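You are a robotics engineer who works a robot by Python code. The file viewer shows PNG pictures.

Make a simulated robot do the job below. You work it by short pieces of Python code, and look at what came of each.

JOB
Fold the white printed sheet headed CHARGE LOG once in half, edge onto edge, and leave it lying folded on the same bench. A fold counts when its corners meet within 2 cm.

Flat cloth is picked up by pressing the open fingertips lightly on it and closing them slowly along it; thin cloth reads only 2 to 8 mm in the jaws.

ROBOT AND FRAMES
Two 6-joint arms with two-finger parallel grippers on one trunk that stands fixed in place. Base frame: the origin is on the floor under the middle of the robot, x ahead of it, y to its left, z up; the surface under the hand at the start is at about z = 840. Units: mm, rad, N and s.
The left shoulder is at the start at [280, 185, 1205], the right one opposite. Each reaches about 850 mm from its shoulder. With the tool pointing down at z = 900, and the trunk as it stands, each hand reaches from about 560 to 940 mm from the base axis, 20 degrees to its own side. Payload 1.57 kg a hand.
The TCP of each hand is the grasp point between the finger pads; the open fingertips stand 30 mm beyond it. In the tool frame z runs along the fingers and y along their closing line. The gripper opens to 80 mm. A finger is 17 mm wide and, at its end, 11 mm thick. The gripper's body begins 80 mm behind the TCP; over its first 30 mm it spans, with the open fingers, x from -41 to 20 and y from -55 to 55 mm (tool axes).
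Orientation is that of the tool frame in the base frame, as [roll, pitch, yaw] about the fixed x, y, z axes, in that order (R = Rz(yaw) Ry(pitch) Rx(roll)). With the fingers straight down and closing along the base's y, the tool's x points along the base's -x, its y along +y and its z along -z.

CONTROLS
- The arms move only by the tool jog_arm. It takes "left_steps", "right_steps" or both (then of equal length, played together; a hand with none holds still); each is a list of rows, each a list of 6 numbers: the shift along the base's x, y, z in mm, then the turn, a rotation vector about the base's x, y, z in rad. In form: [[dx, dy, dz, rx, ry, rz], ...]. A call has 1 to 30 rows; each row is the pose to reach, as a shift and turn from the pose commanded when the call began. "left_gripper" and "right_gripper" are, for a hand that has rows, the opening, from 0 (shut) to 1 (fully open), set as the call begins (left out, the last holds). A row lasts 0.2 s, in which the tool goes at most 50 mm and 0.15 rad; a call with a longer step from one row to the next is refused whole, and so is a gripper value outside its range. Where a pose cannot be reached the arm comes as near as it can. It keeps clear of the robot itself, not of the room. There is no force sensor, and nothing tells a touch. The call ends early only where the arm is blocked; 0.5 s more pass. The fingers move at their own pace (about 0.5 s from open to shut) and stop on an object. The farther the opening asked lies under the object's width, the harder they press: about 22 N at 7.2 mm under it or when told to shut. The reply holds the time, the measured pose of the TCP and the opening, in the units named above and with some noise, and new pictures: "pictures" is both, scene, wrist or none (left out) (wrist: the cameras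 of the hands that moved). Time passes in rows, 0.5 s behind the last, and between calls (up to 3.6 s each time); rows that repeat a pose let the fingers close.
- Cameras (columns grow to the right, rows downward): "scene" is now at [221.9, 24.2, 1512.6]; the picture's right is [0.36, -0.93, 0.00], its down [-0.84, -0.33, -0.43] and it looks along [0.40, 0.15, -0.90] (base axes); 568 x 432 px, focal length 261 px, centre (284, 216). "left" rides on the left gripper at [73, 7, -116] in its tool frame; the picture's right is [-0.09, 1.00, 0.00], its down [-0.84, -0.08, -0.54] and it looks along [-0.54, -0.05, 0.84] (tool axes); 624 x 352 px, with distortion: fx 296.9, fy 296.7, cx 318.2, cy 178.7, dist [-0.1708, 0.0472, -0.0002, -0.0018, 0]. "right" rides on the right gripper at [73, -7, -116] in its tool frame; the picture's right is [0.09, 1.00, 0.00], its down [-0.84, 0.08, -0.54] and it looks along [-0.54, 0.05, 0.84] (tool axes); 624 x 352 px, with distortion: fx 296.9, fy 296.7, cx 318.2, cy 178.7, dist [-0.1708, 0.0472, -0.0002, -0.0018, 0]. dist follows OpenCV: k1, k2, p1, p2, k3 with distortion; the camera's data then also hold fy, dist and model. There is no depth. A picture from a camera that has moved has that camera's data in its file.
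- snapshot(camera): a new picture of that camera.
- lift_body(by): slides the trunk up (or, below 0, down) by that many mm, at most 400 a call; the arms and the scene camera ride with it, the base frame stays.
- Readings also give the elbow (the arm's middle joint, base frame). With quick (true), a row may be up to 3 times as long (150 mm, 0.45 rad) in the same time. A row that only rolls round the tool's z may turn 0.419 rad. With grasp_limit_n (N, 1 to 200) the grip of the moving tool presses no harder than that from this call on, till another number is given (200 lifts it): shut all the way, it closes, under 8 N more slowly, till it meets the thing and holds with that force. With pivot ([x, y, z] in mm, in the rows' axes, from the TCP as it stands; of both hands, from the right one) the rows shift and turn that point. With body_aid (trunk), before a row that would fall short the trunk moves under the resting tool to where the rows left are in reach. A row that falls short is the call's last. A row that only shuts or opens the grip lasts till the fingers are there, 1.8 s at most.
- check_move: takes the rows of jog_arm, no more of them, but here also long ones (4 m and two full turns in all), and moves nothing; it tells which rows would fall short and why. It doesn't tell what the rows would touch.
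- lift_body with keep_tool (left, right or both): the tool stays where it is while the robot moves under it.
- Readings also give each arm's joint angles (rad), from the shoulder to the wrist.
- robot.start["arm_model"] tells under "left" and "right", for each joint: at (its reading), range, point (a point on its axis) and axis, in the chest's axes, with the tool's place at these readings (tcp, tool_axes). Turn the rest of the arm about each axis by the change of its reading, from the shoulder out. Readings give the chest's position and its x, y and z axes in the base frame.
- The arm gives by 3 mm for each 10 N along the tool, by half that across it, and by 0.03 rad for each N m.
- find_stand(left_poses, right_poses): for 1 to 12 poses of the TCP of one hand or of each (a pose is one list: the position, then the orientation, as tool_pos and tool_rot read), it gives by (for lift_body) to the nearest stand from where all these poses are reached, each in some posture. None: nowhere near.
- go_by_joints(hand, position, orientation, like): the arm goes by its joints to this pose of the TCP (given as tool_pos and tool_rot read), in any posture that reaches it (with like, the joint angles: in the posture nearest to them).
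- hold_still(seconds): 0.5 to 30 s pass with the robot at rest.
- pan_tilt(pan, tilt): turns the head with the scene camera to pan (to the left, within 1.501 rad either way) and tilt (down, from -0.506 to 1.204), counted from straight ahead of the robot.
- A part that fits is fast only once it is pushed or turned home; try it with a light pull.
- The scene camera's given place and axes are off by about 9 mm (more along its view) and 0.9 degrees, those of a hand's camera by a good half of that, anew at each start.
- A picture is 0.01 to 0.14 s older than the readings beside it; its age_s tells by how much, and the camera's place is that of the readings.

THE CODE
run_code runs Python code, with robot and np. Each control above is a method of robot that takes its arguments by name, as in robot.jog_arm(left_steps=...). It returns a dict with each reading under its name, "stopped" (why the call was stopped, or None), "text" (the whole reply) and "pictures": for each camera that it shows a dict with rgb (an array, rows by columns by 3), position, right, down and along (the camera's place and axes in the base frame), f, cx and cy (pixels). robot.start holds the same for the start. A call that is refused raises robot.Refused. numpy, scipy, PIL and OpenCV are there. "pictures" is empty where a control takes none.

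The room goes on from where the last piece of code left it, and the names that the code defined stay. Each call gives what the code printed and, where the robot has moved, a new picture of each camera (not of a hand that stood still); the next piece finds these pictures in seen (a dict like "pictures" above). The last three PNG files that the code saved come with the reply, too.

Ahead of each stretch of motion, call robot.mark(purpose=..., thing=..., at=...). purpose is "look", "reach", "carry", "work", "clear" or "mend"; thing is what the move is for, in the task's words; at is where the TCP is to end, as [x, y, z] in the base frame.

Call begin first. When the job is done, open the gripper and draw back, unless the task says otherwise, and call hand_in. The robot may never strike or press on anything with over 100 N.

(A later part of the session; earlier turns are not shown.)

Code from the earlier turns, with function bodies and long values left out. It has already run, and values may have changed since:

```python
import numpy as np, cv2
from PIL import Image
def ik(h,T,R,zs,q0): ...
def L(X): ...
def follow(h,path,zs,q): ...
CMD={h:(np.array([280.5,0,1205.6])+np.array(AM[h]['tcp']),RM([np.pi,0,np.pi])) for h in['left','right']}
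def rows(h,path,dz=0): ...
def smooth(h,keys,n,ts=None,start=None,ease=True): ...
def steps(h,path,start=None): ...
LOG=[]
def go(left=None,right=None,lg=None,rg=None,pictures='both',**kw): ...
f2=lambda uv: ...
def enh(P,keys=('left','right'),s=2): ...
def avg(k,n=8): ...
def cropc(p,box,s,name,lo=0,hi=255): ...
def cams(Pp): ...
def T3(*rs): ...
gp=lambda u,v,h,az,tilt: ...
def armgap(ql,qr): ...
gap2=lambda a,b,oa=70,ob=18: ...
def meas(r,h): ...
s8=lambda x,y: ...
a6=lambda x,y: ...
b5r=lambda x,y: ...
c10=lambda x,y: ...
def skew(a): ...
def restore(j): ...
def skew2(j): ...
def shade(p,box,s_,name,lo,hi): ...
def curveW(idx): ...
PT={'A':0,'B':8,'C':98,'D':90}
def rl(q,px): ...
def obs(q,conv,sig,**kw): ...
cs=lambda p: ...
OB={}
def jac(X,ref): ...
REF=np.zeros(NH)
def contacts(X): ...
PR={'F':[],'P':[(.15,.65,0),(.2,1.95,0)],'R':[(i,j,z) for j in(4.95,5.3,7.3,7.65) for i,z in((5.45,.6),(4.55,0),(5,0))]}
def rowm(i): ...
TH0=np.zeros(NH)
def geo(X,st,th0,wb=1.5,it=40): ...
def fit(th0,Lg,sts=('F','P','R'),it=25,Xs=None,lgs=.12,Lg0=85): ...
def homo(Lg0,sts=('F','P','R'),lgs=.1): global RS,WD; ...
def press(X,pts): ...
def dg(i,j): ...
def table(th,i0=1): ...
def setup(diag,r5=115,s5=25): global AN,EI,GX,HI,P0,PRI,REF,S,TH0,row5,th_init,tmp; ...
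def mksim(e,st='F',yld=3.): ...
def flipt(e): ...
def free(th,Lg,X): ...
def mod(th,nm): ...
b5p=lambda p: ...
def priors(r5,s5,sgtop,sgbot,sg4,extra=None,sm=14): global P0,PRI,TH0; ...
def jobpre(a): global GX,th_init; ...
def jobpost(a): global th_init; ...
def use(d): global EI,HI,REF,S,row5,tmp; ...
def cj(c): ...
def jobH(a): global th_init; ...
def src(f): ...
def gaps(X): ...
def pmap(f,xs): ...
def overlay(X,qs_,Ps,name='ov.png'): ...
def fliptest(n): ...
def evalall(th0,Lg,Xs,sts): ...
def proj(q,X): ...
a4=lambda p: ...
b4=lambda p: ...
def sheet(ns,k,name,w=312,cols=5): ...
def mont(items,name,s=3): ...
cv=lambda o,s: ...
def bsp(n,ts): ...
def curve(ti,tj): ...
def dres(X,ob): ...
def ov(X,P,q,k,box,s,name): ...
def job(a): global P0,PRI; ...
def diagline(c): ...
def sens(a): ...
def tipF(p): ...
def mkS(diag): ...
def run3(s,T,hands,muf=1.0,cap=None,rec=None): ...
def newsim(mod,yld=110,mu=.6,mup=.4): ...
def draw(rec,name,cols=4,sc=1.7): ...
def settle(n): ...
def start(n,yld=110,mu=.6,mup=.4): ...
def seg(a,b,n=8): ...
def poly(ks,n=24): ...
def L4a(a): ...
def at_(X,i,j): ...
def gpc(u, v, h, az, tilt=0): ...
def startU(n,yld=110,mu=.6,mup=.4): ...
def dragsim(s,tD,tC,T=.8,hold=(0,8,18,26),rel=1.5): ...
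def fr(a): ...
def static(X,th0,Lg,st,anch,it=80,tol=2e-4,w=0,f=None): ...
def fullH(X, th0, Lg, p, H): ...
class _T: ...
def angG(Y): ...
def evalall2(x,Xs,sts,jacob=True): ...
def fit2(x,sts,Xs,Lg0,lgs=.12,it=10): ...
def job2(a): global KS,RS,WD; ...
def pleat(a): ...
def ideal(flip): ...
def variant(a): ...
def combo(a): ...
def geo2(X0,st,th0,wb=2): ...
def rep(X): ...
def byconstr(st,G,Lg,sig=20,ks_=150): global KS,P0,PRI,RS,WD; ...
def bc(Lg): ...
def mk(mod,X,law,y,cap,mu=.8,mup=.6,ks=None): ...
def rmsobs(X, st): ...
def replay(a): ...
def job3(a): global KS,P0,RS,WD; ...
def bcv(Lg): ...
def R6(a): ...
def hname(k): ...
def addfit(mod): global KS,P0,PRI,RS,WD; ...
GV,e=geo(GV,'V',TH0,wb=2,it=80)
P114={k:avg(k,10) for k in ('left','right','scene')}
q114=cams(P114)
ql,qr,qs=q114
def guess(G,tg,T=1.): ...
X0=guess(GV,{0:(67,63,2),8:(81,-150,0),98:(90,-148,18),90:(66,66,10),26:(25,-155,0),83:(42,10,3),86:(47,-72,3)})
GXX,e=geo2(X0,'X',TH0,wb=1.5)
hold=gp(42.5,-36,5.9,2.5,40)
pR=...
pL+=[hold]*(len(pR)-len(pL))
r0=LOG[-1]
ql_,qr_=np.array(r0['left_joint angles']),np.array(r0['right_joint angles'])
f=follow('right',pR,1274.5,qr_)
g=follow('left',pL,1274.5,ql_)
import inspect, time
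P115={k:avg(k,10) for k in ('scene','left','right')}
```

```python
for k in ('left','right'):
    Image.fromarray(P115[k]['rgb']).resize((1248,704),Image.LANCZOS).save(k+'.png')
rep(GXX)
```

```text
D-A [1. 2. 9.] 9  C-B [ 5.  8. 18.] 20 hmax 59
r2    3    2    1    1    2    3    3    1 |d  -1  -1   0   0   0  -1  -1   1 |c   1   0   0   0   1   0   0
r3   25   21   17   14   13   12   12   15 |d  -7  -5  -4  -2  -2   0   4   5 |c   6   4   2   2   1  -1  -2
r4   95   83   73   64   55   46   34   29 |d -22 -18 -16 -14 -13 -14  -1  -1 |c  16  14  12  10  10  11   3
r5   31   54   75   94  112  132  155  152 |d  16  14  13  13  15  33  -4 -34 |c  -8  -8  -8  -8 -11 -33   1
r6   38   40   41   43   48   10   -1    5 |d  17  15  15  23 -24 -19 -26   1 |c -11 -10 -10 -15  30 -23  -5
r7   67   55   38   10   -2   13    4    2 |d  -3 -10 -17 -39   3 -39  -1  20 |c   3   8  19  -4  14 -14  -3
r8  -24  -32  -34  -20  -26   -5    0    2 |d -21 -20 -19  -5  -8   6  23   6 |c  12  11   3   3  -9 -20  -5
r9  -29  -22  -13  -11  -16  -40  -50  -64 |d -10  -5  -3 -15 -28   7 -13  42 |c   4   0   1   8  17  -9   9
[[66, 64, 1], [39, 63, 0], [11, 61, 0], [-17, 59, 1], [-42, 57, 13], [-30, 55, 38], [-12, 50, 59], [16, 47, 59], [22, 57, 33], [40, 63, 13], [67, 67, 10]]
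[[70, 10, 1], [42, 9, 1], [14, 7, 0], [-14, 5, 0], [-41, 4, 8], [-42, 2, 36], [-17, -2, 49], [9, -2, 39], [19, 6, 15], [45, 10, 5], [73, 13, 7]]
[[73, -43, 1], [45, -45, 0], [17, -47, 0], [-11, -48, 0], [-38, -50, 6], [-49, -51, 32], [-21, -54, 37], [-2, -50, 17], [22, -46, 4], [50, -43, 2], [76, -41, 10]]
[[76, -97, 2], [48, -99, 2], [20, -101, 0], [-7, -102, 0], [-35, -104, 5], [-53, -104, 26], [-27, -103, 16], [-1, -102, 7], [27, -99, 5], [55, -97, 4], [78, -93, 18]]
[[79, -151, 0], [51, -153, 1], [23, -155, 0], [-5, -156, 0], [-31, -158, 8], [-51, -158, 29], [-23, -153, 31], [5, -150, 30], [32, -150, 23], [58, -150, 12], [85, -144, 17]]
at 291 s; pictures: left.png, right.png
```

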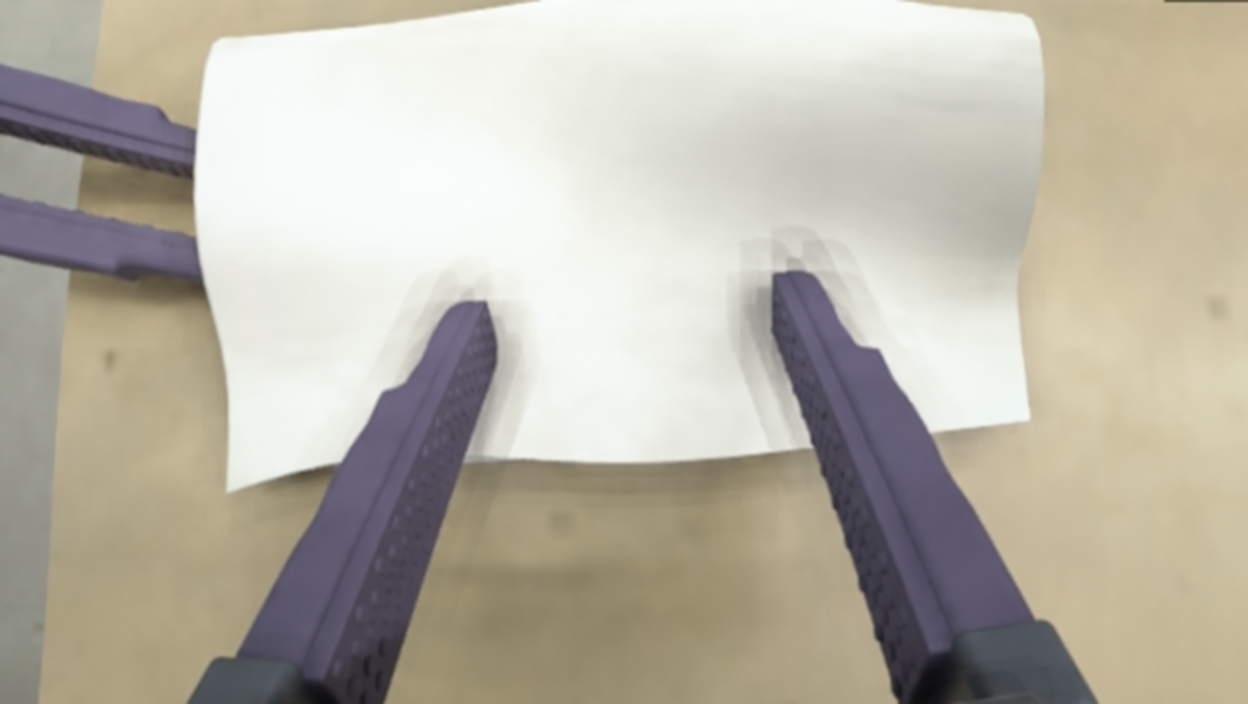

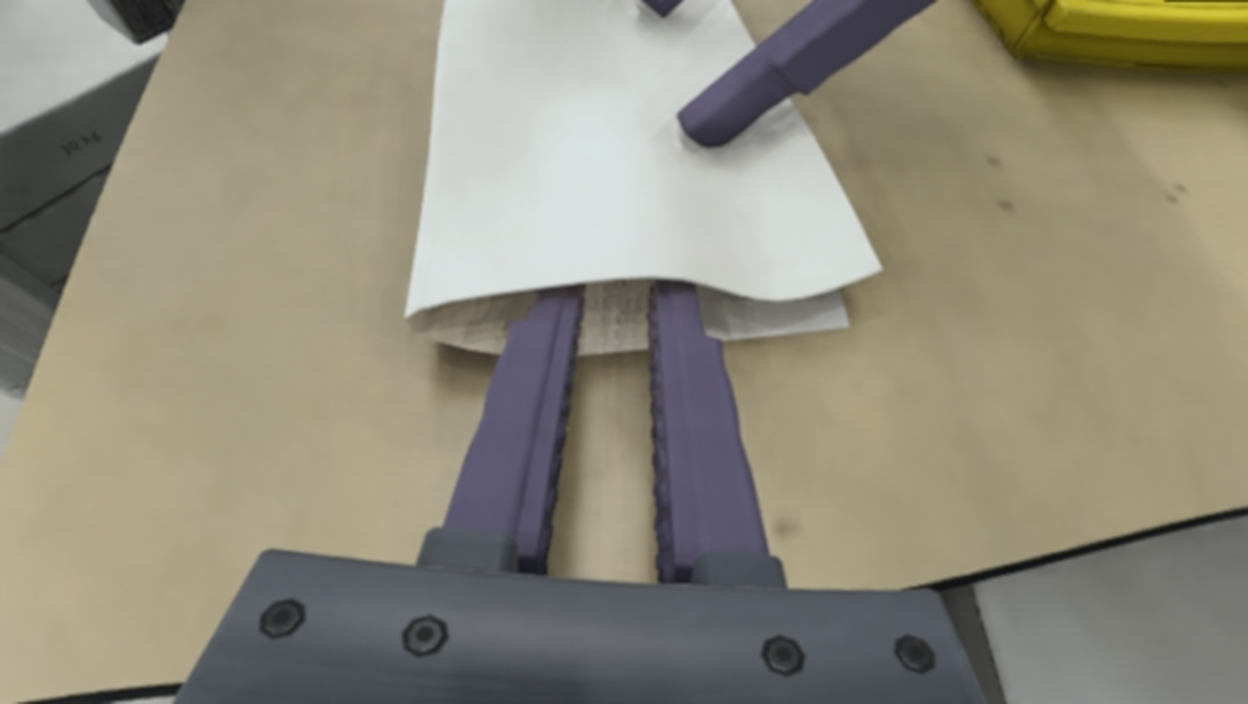

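```python
hold=gp(42.5,-36,5.9,2.5,40)
pL1=smooth('left',[gp(43,-36,9,2.6,40),hold],5,ts=[0,.6,1])
keysR=[gp(8.5,-146,10.5,-99,60),gp(6,-166,20,-98,59),gp(-2,-186,38,-88,51),gp(-26,-165,58,-45,26),gp(-42,-113,42,4,9)]
pR1=smooth('right',keysR,27)
print(steps('left',pL1),steps('right',pR1))
print([round(gap2(hold,p,70,52 if i>9 else 18)) for i,p in enumerate(pR1)])
r=LOG[-1];print([k for k in r.keys()])
print(robot.check_move(right_steps=rows('right',pR1))['text'])
for i,p in enumerate(pR1): print(i,np.round(L(p[0]+p[1]@np.array([0,0,30]))))
```

```text
(np.float64(1.5941983386179261), 0.010385386495683371) (np.float64(13.291195524285312), 0.10609399125563826)
[61, 74, 80, 86, 91, 93, 93, 93, 92, 92, 78, 77, 77, 77, 75, 72, 65, 61, 55, 48, 39, 31, 25, 23, 26, 32, 36]
['stopped', 'text', 'time', 'left_tool_pos', 'left_tool_rot', 'left_opening', 'left_joint angles', 'left_elbow', 'right_tool_pos', 'right_tool_rot', 'right_opening', 'right_joint angles', 'right_elbow', "left joints allow a turn about the tool's z of", "right joints allow a turn about the tool's z of", 'trunk travel left (down, up)', 'chest position', 'chest axes', 'head pan, tilt', 'pictures']
every row is in reach
0 [   9. -145.   14.]
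1 [   7. -158.   19.]
2 [   5. -165.   24.]
3 [   3. -172.   29.]
4 [  -0. -177.   34.]
5 [  -2. -180.   38.]
6 [  -4. -180.   41.]
7 [  -6. -180.   44.]
8 [  -9. -179.   47.]
9 [ -12. -176.   51.]
10 [ -16. -174.   53.]
11 [ -20. -171.   55.]
12 [ -24. -167.   57.]
13 [ -27. -164.   58.]
14 [ -30. -161.   58.]
15 [ -33. -158.   57.]
16 [ -35. -154.   57.]
17 [ -37. -150.   56.]
18 [ -39. -146.   55.]
19 [ -40. -141.   54.]
20 [ -42. -137.   53.]
21 [ -43. -132.   51.]
22 [ -44. -128.   49.]
23 [ -45. -124.   48.]
24 [ -46. -120.   46.]
25 [ -47. -116.   44.]
26 [ -48. -113.   42.]
at 291 s; pictures: scene
```

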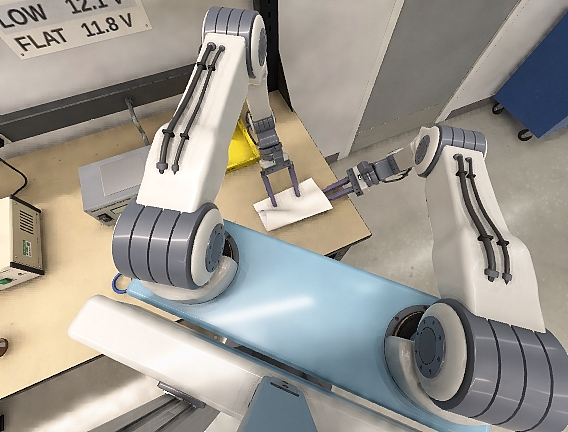

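```python
pL1=smooth('left',[gp(43,-36,9,2.6,40),hold],4,ts=[0,.6,1])
robot.mark(purpose='work',thing='white CHARGE LOG sheet: even the edges and hold both layers',at=hold[0].round(1).tolist())
r=go(left=pL1,pictures=None)
pR1=smooth('right',keysR,22)
print(steps('right',pR1))
robot.mark(purpose='reach',thing='fold of the white CHARGE LOG sheet',at=pR1[-1][0].round(1).tolist())
r=go(right=pR1[:5],pictures=None)
r=go(right=pR1[5:],rg=0.65,pictures=None)
P116={k:avg(k,10) for k in ('scene','left','right')}
q116=cams(P116);enh(P116)
cropc(P116['scene'],(240,170,340,255),10,'scene.png')
```

```text
t 291.8 stopped None chest [279.6, -0.8, 1273.0]
left tip [ 36.66 -36.41   7.4 ] err [ 0.13 -0.3   1.52] rot err mrad [ 6.63 -0.83 -0.09] open 70.5 q [0.175, 1.342, 0.0, 1.534, 0.485, 0.925, 0.201]
right tip [  10.35 -136.99    8.35] err [ 0.38 -1.    2.7 ] rot err mrad [ 5.31 -3.64  0.9 ] open 17.7 q [-0.11, 1.646, 0.0, 1.002, 0.915, 1.325, 0.445]
(np.float64(15.620676226639086), 0.1302952918385693)
t 293.4 stopped None chest [279.7, -0.8, 1272.8]
left tip [ 36.67 -36.71   7.05] err [ 0.21 -0.51  1.12] rot err mrad [2.66 1.99 0.12] open 70.5 q [0.175, 1.344, 0.0, 1.532, 0.485, 0.927, 0.199]
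right tip [  -0.32 -181.57   39.22] err [ 1.71 -1.58  1.  ] rot err mrad [ 2.12 -4.43 -7.28] open 17.7 q [-0.11, 1.529, 0.0, 0.972, 0.67, 1.354, 0.492]
t 297.4 stopped None chest [279.7, -0.8, 1272.8]
left tip [ 36.66 -36.57   7.05] err [ 0.2  -0.37  1.12] rot err mrad [2.66 1.99 0.12] open 70.5 q [0.175, 1.344, 0.0, 1.532, 0.485, 0.927, 0.197]
right tip [ -48.48 -111.4    40.78] err [-0.41  2.04 -1.23] rot err mrad [-0.79  2.87 -0.66] open 51.7 q [-0.632, 1.058, 0.0, 1.815, -0.073, 0.426, -0.12]
at 300 s; pictures: scene, right, left.png, right.png, scene.png
```

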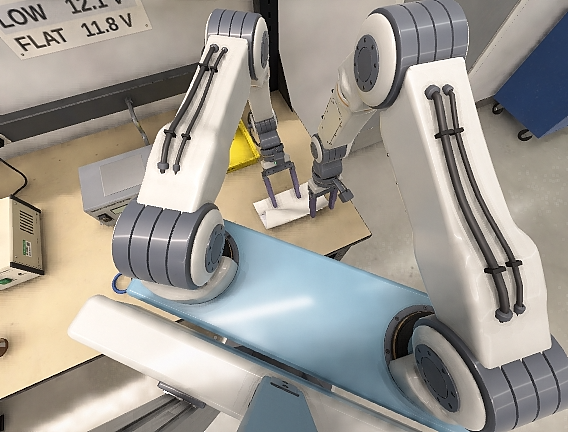

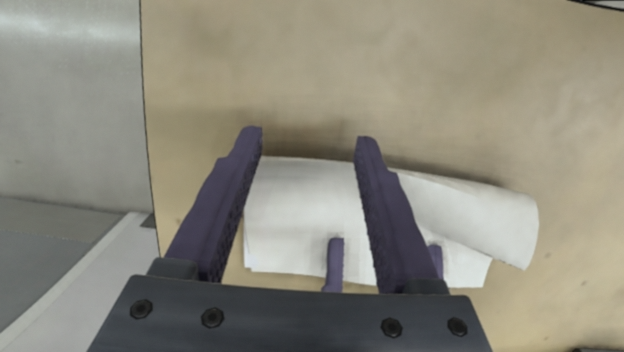

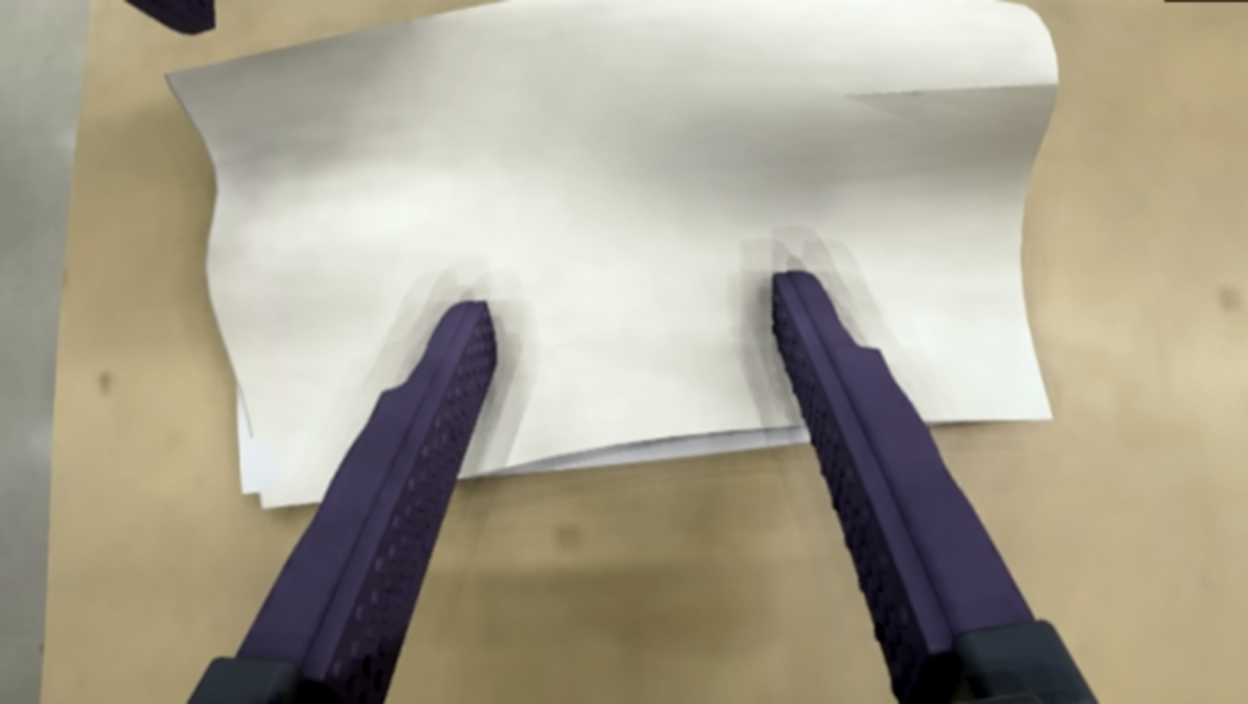

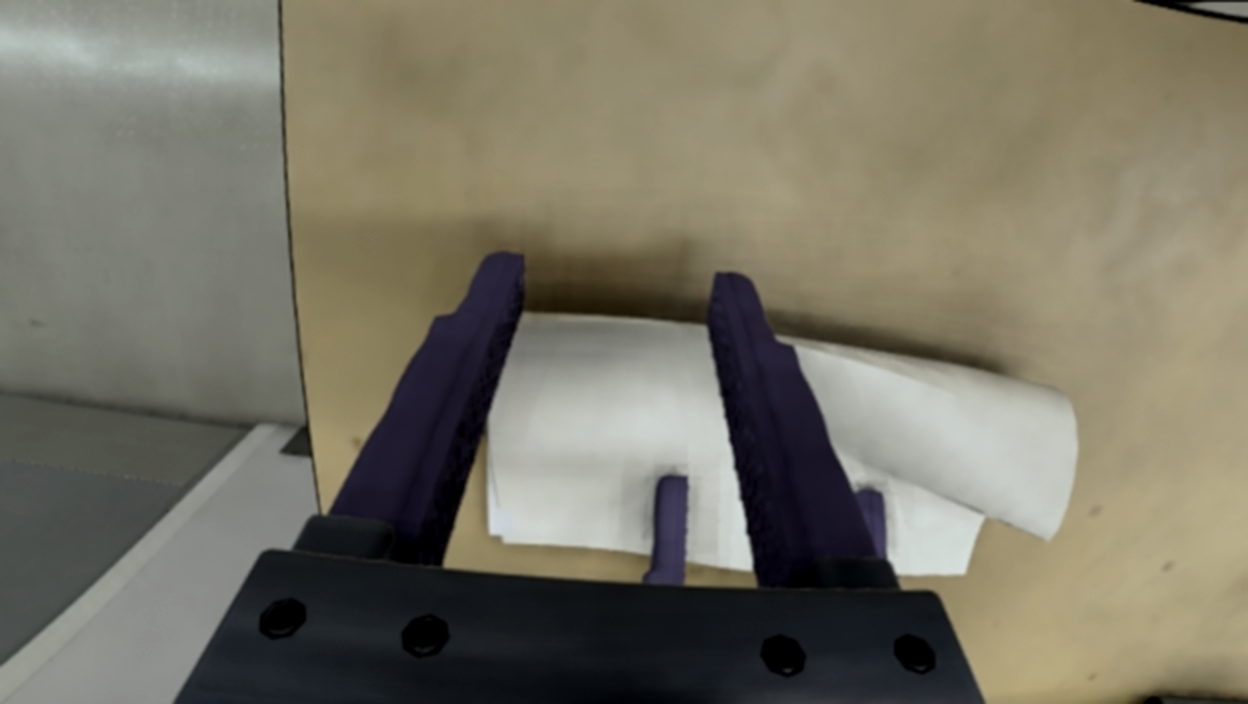

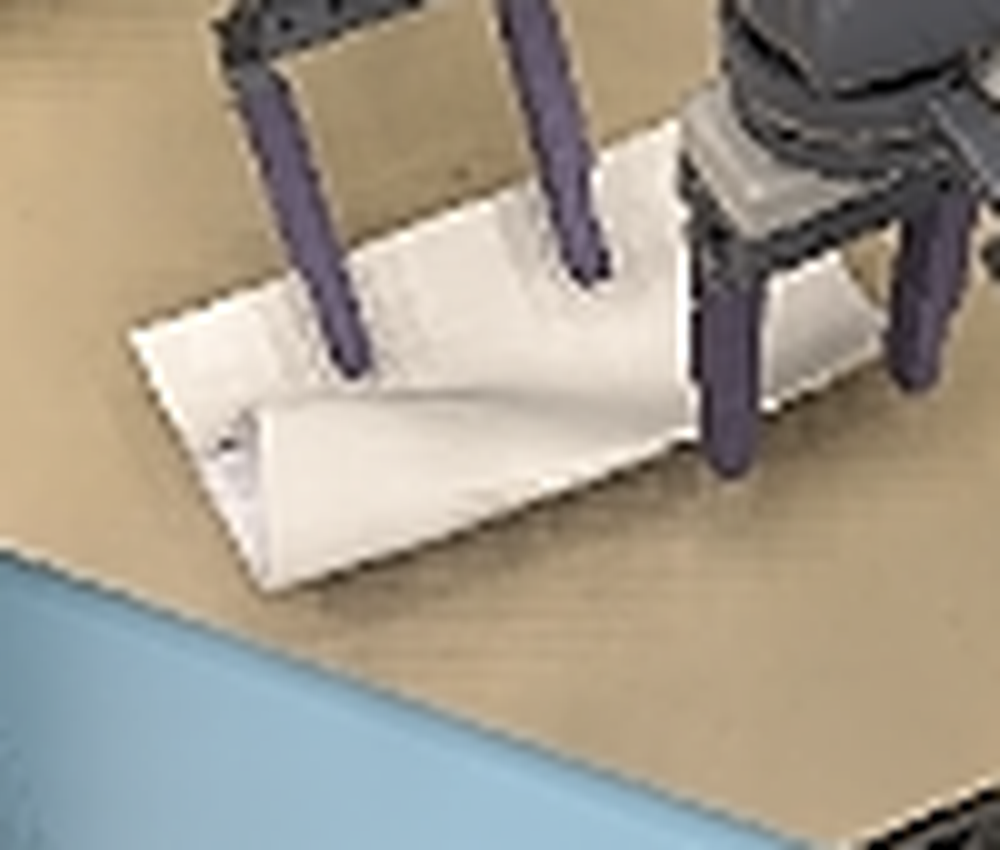

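```python
cropc(P116['right'],(230,140,560,300),4,'right.png',60,240)
cropc(P116['left'],(60,0,560,280),3,'left.png',100,255)
ql,qr,qs=q116
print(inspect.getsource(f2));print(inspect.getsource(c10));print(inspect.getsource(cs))
print('C',T3((ql,f2((262,507))),(qr,f2((503,542)))))
print('B',T3((ql,f2((241,493))),(qr,f2((490,534)))))
print('D',T3((ql,f2((1052,418))),(qr,f2((965,574))),(qs,cs((132,332)))))
print('r7',T3((ql,f2((1058,84))),(qr,f2((1049,540))),(qs,cs((258,405)))))
print('fr',T3((ql,f2((166,74))),(qs,cs((888,335)))))
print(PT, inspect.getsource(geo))
```

```text
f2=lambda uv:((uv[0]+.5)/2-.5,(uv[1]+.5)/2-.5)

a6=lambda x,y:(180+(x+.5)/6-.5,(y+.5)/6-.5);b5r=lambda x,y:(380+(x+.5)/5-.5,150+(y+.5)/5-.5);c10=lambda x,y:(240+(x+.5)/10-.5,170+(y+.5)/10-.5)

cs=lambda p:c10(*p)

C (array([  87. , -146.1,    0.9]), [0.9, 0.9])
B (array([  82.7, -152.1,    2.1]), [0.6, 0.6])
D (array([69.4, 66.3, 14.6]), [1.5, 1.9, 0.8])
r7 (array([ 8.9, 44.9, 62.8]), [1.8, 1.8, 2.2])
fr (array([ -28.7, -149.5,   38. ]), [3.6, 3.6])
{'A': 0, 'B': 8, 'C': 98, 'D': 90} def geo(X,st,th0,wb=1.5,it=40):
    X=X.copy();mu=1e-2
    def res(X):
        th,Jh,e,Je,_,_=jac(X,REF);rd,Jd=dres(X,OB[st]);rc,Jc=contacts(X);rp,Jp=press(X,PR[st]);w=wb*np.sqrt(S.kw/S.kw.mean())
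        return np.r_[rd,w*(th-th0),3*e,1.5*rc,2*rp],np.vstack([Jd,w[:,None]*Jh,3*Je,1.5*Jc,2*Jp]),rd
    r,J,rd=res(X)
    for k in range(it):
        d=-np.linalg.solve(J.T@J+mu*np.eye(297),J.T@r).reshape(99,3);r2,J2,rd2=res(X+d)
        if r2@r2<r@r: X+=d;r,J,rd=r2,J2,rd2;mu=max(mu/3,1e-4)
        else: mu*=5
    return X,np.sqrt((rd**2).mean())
at 300 s; pictures: right.png, left.png
```

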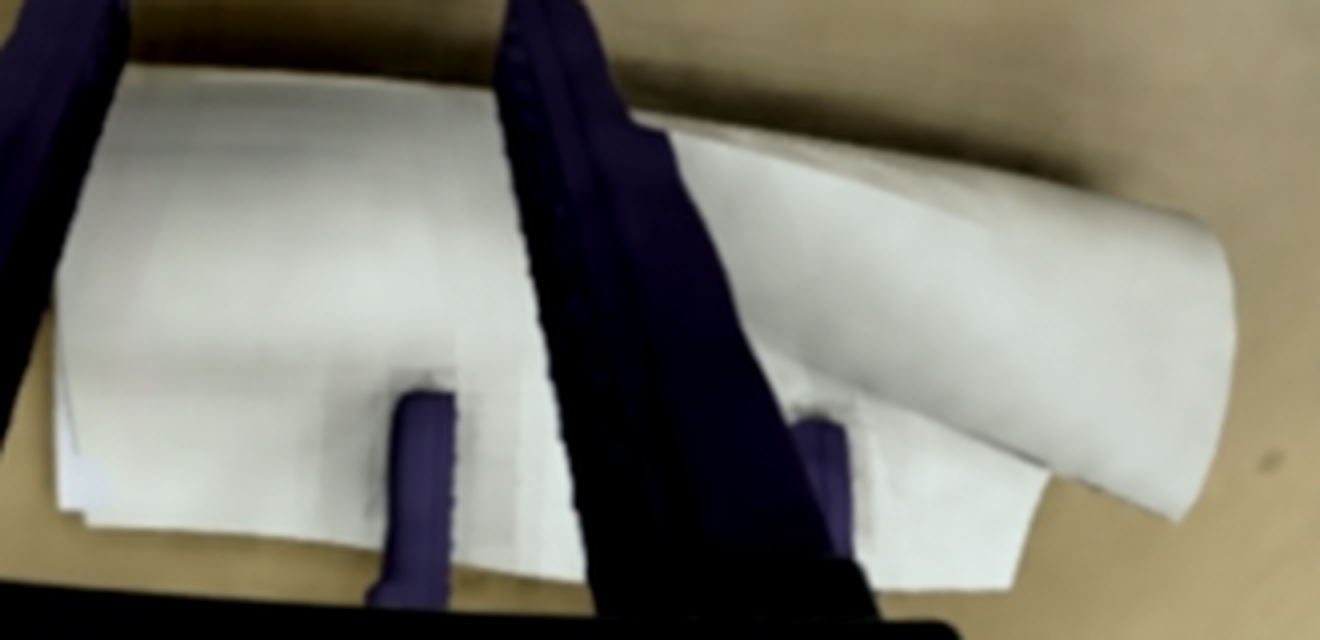

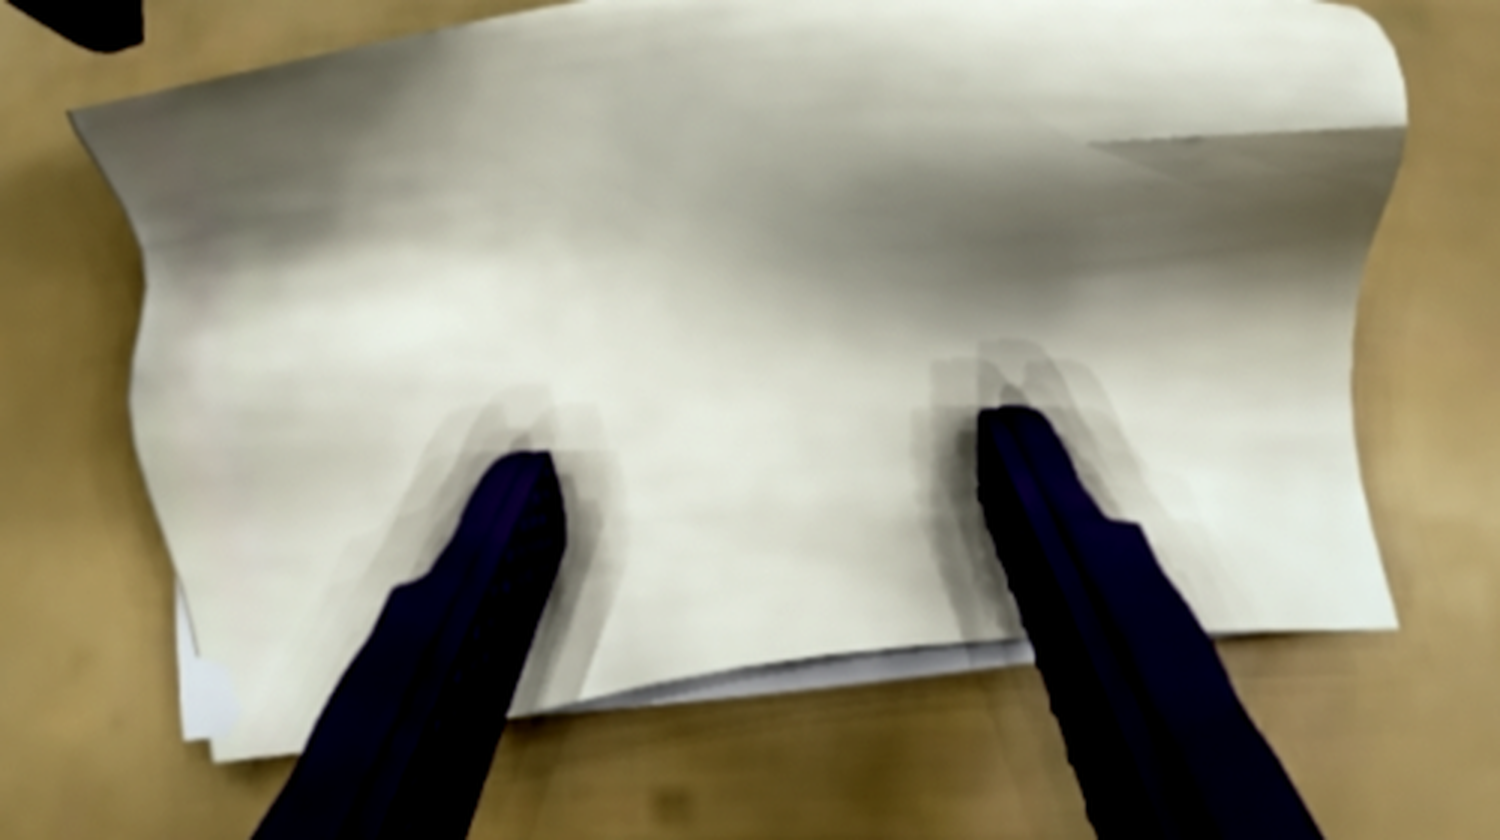

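```python
cl=lambda p:(60+(p[0]+.5)/3-.5,(p[1]+.5)/3-.5);cr=lambda p:(230+(p[0]+.5)/4-.5,140+(p[1]+.5)/4-.5)
OB['Y']=obs(ql,cl,1.2,C=(213,762),B=(183,741),D=(1398,629),tr=[(68,112),(110,185),(143,250),(146,290),(131,395),(150,500),(178,580),(198,655)],tl=[(1405,127),(1385,210),(1356,300),(1352,400),(1370,520),(1400,70),(1380,25)],tf=[(600,692),(700,672),(800,655),(950,643),(1300,631),(280,753)],bf=[(600,712),(800,690),(1000,665)],si=[(200,85),(400,38),(550,6)])\
 +obs(qr,cr,1.5,C=(86,526),B=(60,508),D=(1011,588),si=[(140,66),(300,70),(480,87),(700,118),(900,147),(1100,187)],tl=[(1225,255),(1236,340),(1222,440),(1180,520),(1045,475),(1025,520)],tf=[(200,532),(350,548),(550,578),(950,590)])\
 +obs(qs,cs,2.5,D=(132,332),si=[(400,545),(550,490),(690,437),(800,395)],tl=[(258,405),(268,480),(272,560)],tf=[(220,300),(420,225),(650,135)])
PR['Y']=[]
PT['F']=53;PT['G']=63
OB['Y']+=obs(ql,cl,1.2,F=(68,112),G=(1405,127))+obs(qr,cr,1.5,G=(1180,520))
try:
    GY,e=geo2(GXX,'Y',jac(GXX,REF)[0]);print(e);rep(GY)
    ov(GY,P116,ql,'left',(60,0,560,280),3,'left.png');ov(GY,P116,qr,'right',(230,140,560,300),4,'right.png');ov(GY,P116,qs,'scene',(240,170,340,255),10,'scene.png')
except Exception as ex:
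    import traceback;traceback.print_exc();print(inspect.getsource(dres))
```

```text
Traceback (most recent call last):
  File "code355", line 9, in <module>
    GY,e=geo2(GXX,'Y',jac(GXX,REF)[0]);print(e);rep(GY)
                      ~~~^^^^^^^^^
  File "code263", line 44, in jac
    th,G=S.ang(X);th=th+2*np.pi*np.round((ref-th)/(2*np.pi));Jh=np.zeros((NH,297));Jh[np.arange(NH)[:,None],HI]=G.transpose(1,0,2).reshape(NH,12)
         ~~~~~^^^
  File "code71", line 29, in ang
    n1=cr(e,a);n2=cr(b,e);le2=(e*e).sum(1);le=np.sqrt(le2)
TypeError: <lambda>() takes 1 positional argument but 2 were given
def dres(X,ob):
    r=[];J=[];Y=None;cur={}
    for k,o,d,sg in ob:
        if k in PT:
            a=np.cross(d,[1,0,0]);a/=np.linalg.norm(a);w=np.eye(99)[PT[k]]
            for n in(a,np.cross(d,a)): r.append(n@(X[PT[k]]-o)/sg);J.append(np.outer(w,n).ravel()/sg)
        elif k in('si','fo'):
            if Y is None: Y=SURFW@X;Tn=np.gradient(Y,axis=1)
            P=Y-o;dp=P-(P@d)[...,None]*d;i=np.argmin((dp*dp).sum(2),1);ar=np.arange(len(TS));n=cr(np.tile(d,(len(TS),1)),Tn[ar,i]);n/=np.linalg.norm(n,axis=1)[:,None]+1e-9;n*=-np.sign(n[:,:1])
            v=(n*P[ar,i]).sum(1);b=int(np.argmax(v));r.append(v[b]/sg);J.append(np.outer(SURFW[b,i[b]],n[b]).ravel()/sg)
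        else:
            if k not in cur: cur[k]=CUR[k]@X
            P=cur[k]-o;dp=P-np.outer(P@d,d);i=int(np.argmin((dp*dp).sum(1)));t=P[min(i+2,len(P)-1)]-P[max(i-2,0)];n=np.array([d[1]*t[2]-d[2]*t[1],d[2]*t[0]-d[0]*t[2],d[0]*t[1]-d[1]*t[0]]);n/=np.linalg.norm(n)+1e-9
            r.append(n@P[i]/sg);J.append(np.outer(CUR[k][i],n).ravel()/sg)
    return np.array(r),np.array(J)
at 300 s; pictures: none, as the robot has not moved
```

```python
def cr(a,b):
    return np.stack([a[...,1]*b[...,2]-a[...,2]*b[...,1],a[...,2]*b[...,0]-a[...,0]*b[...,2],a[...,0]*b[...,1]-a[...,1]*b[...,0]],-1)
GY,e=geo2(GXX,'Y',jac(GXX,REF)[0]);print(e);rep(GY)
ov(GY,P116,ql,'left',(60,0,560,280),3,'left.png');ov(GY,P116,qr,'right',(230,140,560,300),4,'right.png');ov(GY,P116,qs,'scene',(240,170,340,255),10,'scene.png')
```

```text
1.242866880955454
D-A [ 0.  2. 15.] 15  C-B [ 3.  7. -0.] 7 hmax 71
r2    5    5    5    7    7    4    2    0 |d  -1   0   1   0  -3  -5  -2   0 |c   1  -1  -1   2   4   2   2
r3   27   21   18   17   20   25   29   26 |d  -9  -4  -1   1   3   4  -5  -9 |c   7   3   0  -1  -2  -2   5
r4   95   77   65   53   42   30   26   43 |d -31 -19 -15 -14 -13 -11  16  17 |c  23  14  12  11  10   3 -13
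r5   15   50   74   96  116  137  155  161 |d  32  21  17  16  19  45  27  11 |c -14 -12 -11 -11 -14 -44 -17
r6   67   59   53   47   46    2  -26  -59 |d   9   8   9  18 -20 -15 -38 -16 |c  -5  -5  -6 -10  33 -15  19
r7   39   35   26    6   -1   10    2    9 |d   3  -4 -11 -31   1 -48  -5   1 |c  -1   5  15  -3  22  -8  11
r8  -18  -30  -35  -27  -35   -7    4   18 |d -22 -19 -18 -10  -7  11  22   6 |c  12  11   6   5  -9 -19  -4
r9  -44  -42  -43  -49  -45  -44  -42  -40 |d -16 -20 -19  -1  11  26   8  25 |c  10  12  13   1 -10 -21  -5
[[67, 62, 2], [39, 59, 3], [11, 57, 4], [-16, 55, 8], [-40, 52, 23], [-25, 49, 46], [-13, 45, 71], [13, 48, 60], [23, 56, 35], [40, 62, 13], [67, 64, 17]]
[[71, 8, 1], [43, 6, 2], [16, 3, 2], [-12, 1, 5], [-37, -1, 17], [-38, -3, 45], [-13, -7, 58], [9, -3, 42], [19, 5, 17], [45, 9, 6], [69, 10, 20]]
[[76, -46, 0], [48, -48, 0], [20, -50, 0], [-8, -53, 3], [-33, -55, 15], [-43, -57, 41], [-15, -59, 43], [1, -52, 21], [22, -47, 4], [50, -44, 2], [70, -43, 22]]
[[80, -100, 0], [52, -102, 0], [24, -104, 0], [-4, -106, 1], [-28, -109, 14], [-45, -111, 36], [-24, -106, 20], [0, -103, 6], [28, -101, 3], [55, -98, 0], [81, -95, 10]]
[[84, -154, 0], [56, -156, 0], [28, -158, 0], [1, -160, 0], [-26, -162, 9], [-33, -163, 36], [-21, -159, 11], [6, -156, 14], [34, -153, 13], [59, -151, 1], [87, -147, 0]]
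at 300 s; pictures: left.png, right.png, scene.png
```

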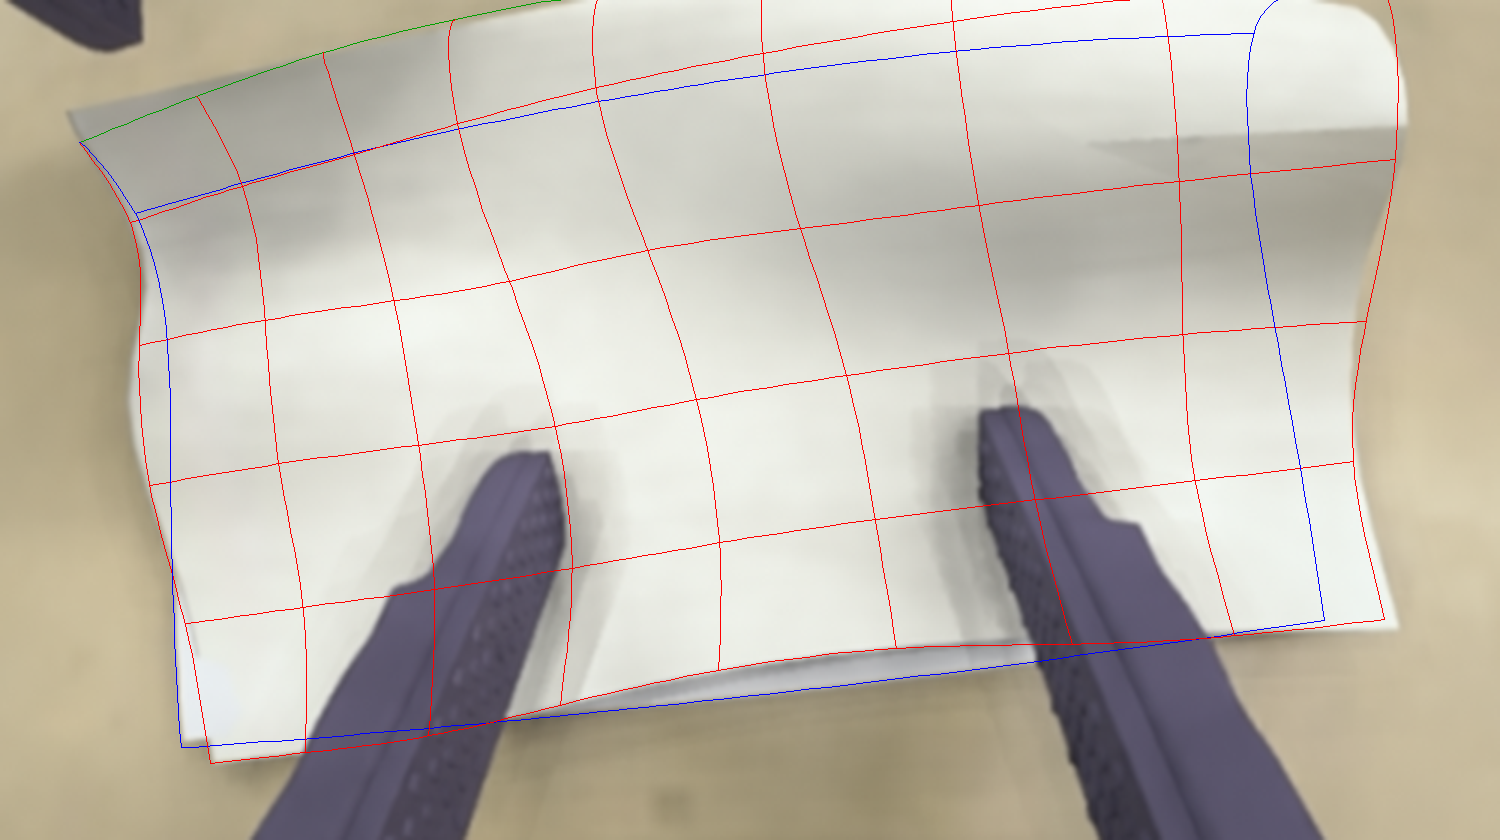

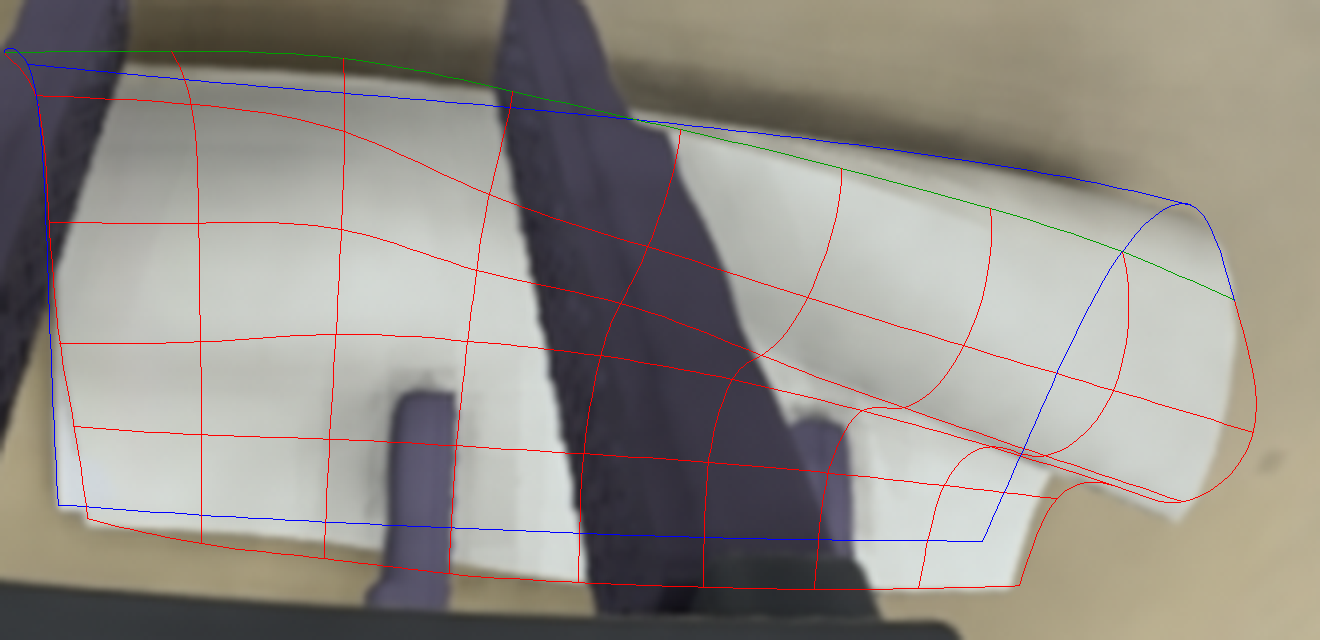

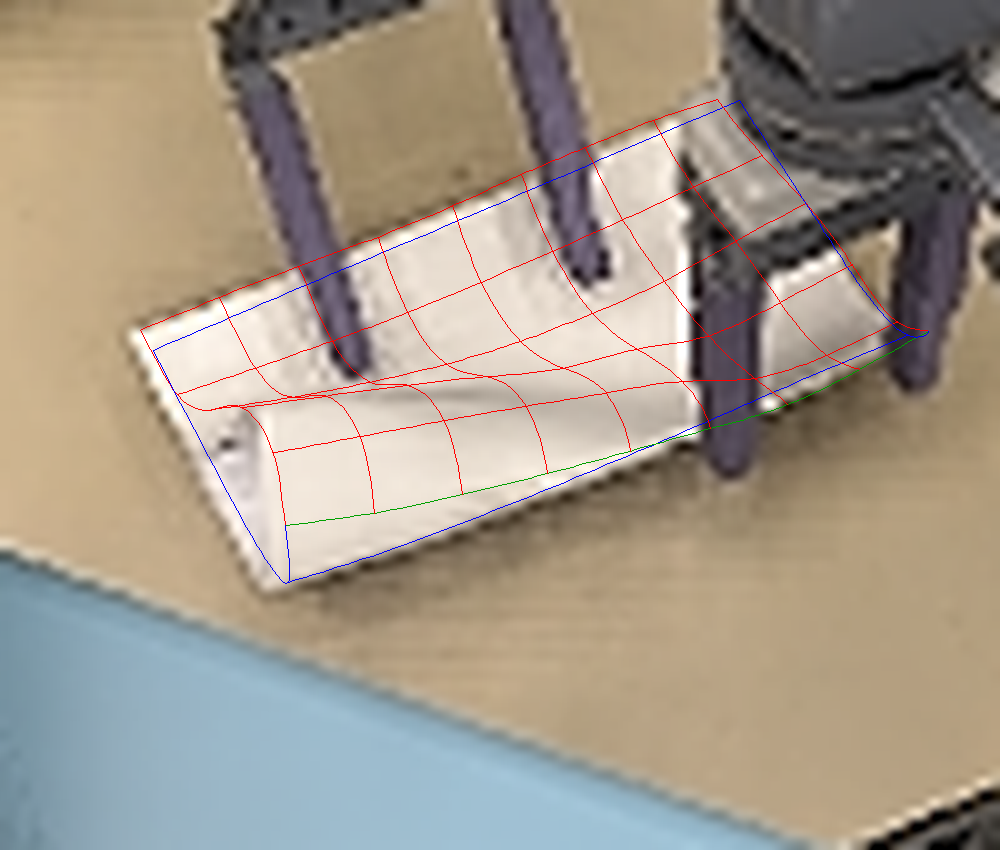

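```python
qR=np.array(LOG[-1]['right_joint angles']);qL=np.array(LOG[-1]['left_joint angles'])
for az in (4,):
  for t in (9,0,-8,-15,-22):
    for v in (-111,-118):
        p=gp(-14,v,34,az,t);q_,e=ik('right',p[0],p[1],1274.5,qR)
        print(az,t,v,round(gap2(hold,p,70,52)),np.round(q_,2),np.round(e,2),round(armgap(qL,q_)))
print([ (j['range']) for j in robot.start['arm_model']['right']['joints']] if 'joints' in robot.start['arm_model']['right'] else robot.start['arm_model']['right'])
```

```text
4 9 -111 8 [-0.64  1.11  0.    1.68 -0.06  0.5  -0.13] 0.0 179
4 9 -118 9 [-0.63  1.11  0.    1.68 -0.06  0.5  -0.14] 0.0 182
4 0 -111 29 [-0.63  1.06  0.    1.86 -0.    0.23 -0.2 ] 0.0 205
4 0 -118 30 [-0.61  1.06  0.    1.85 -0.    0.23 -0.21] 0.0 208
4 -8 -111 46 [-0.61  1.03  0.    1.99 -0.93 -0.04  0.71] 0.0 218
4 -8 -118 47 [-0.59  1.03  0.    1.99  2.08  0.04 -2.32] 0.0 224
4 -15 -111 49 [-0.59  1.04  0.    2.1  -0.24 -0.25  0.01] 0.0 229
4 -15 -118 50 [-0.57  1.04  0.    2.09 -0.27 -0.25  0.01] 0.0 235
4 -22 -111 50 [-0.57  1.06  0.    2.18 -0.21 -0.48 -0.05] 0.0 238
4 -22 -118 51 [-0.54  1.06  0.    2.18 -0.23 -0.48 -0.06] 0.0 245
{'at': [-0.52482, 0.29252, 0.0, 1.94325, 0.0, 0.90565, 0.52465], 'range': [[-1.95477, 1.95477], [-0.31416, 2.70526], [0.0, 0.0], [0.03491, 2.56563], [-2.86234, 2.86234], [-2.00713, 2.00713], [-3.00197, 3.00197]], 'point': [[-0.1, -185.1, -99.9], [-0.1, -185.1, 0.1], [24.5, -170.8, 94.5], [111.3, -120.6, 304.5], [193.8, -72.8, 274.9], [328.7, 5.3, 152.7], [328.7, 5.3, 82.7]], 'axis': [[0.0001, 0.0, -1.0], [-0.5011, 0.8654, 0.0], [0.0, 0.0, 0.0], [-0.5011, 0.8654, 0.0], [0.681, 0.3944, -0.617], [-0.5012, 0.8654, 0.0], [0.0002, 0.0001, -1.0]], 'slides': [False, False, False, False, False, False, False], 'tcp': [328.7, 5.4, -72.3], 'tool_axes':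 [[-1.0, -0.0003, -0.0002], [-0.0003, 1.0, 0.0001], [0.0002, 0.0001, -1.0]]}
at 300 s; pictures: none, as the robot has not moved
```

```python
keys=[gp(-28,-113,46,4,3),gp(-15,-113,40,4,0),gp(-16,-113,30,4,0),gp(-26,-113,19,4,2),gp(-41,-113,8,4,6)]
pR=smooth('right',keys,14)
print(steps('right',pR),[round(gap2(hold,p,70,52)) for p in pR])
robot.mark(purpose='work',thing='fold of the white CHARGE LOG sheet: roll its right part down',at=pR[-1][0].round(1).tolist())
r=go(right=pR,pictures=None)
P117={k:avg(k,10) for k in ('scene','left','right')}
q117=cams(P117);enh(P117)
cropc(P117['scene'],(240,170,340,255),10,'scene.png')
```

```text
(np.float64(11.142447806330123), 0.02895423558577919) [37, 38, 38, 37, 35, 31, 30, 31, 34, 36, 37, 38, 39, 39]
t 302.9 stopped None chest [279.7, -0.8, 1272.8]
left tip [ 35.79 -36.4    6.47] err [-0.65 -0.25  0.52] rot err mrad [ 4.15  3.06 -1.17] open 70.6 q [0.175, 1.346, 0.0, 1.532, 0.485, 0.929, 0.195]
right tip [ -46.76 -114.18    7.65] err [ 0.1  -0.97 -0.34] rot err mrad [ 6.87 -4.26 -2.43] open 51.7 q [-0.62, 1.136, 0.0, 1.817, -0.054, 0.29, -0.148]
at 303 s; pictures: scene, right, left.png, right.png, scene.png
```

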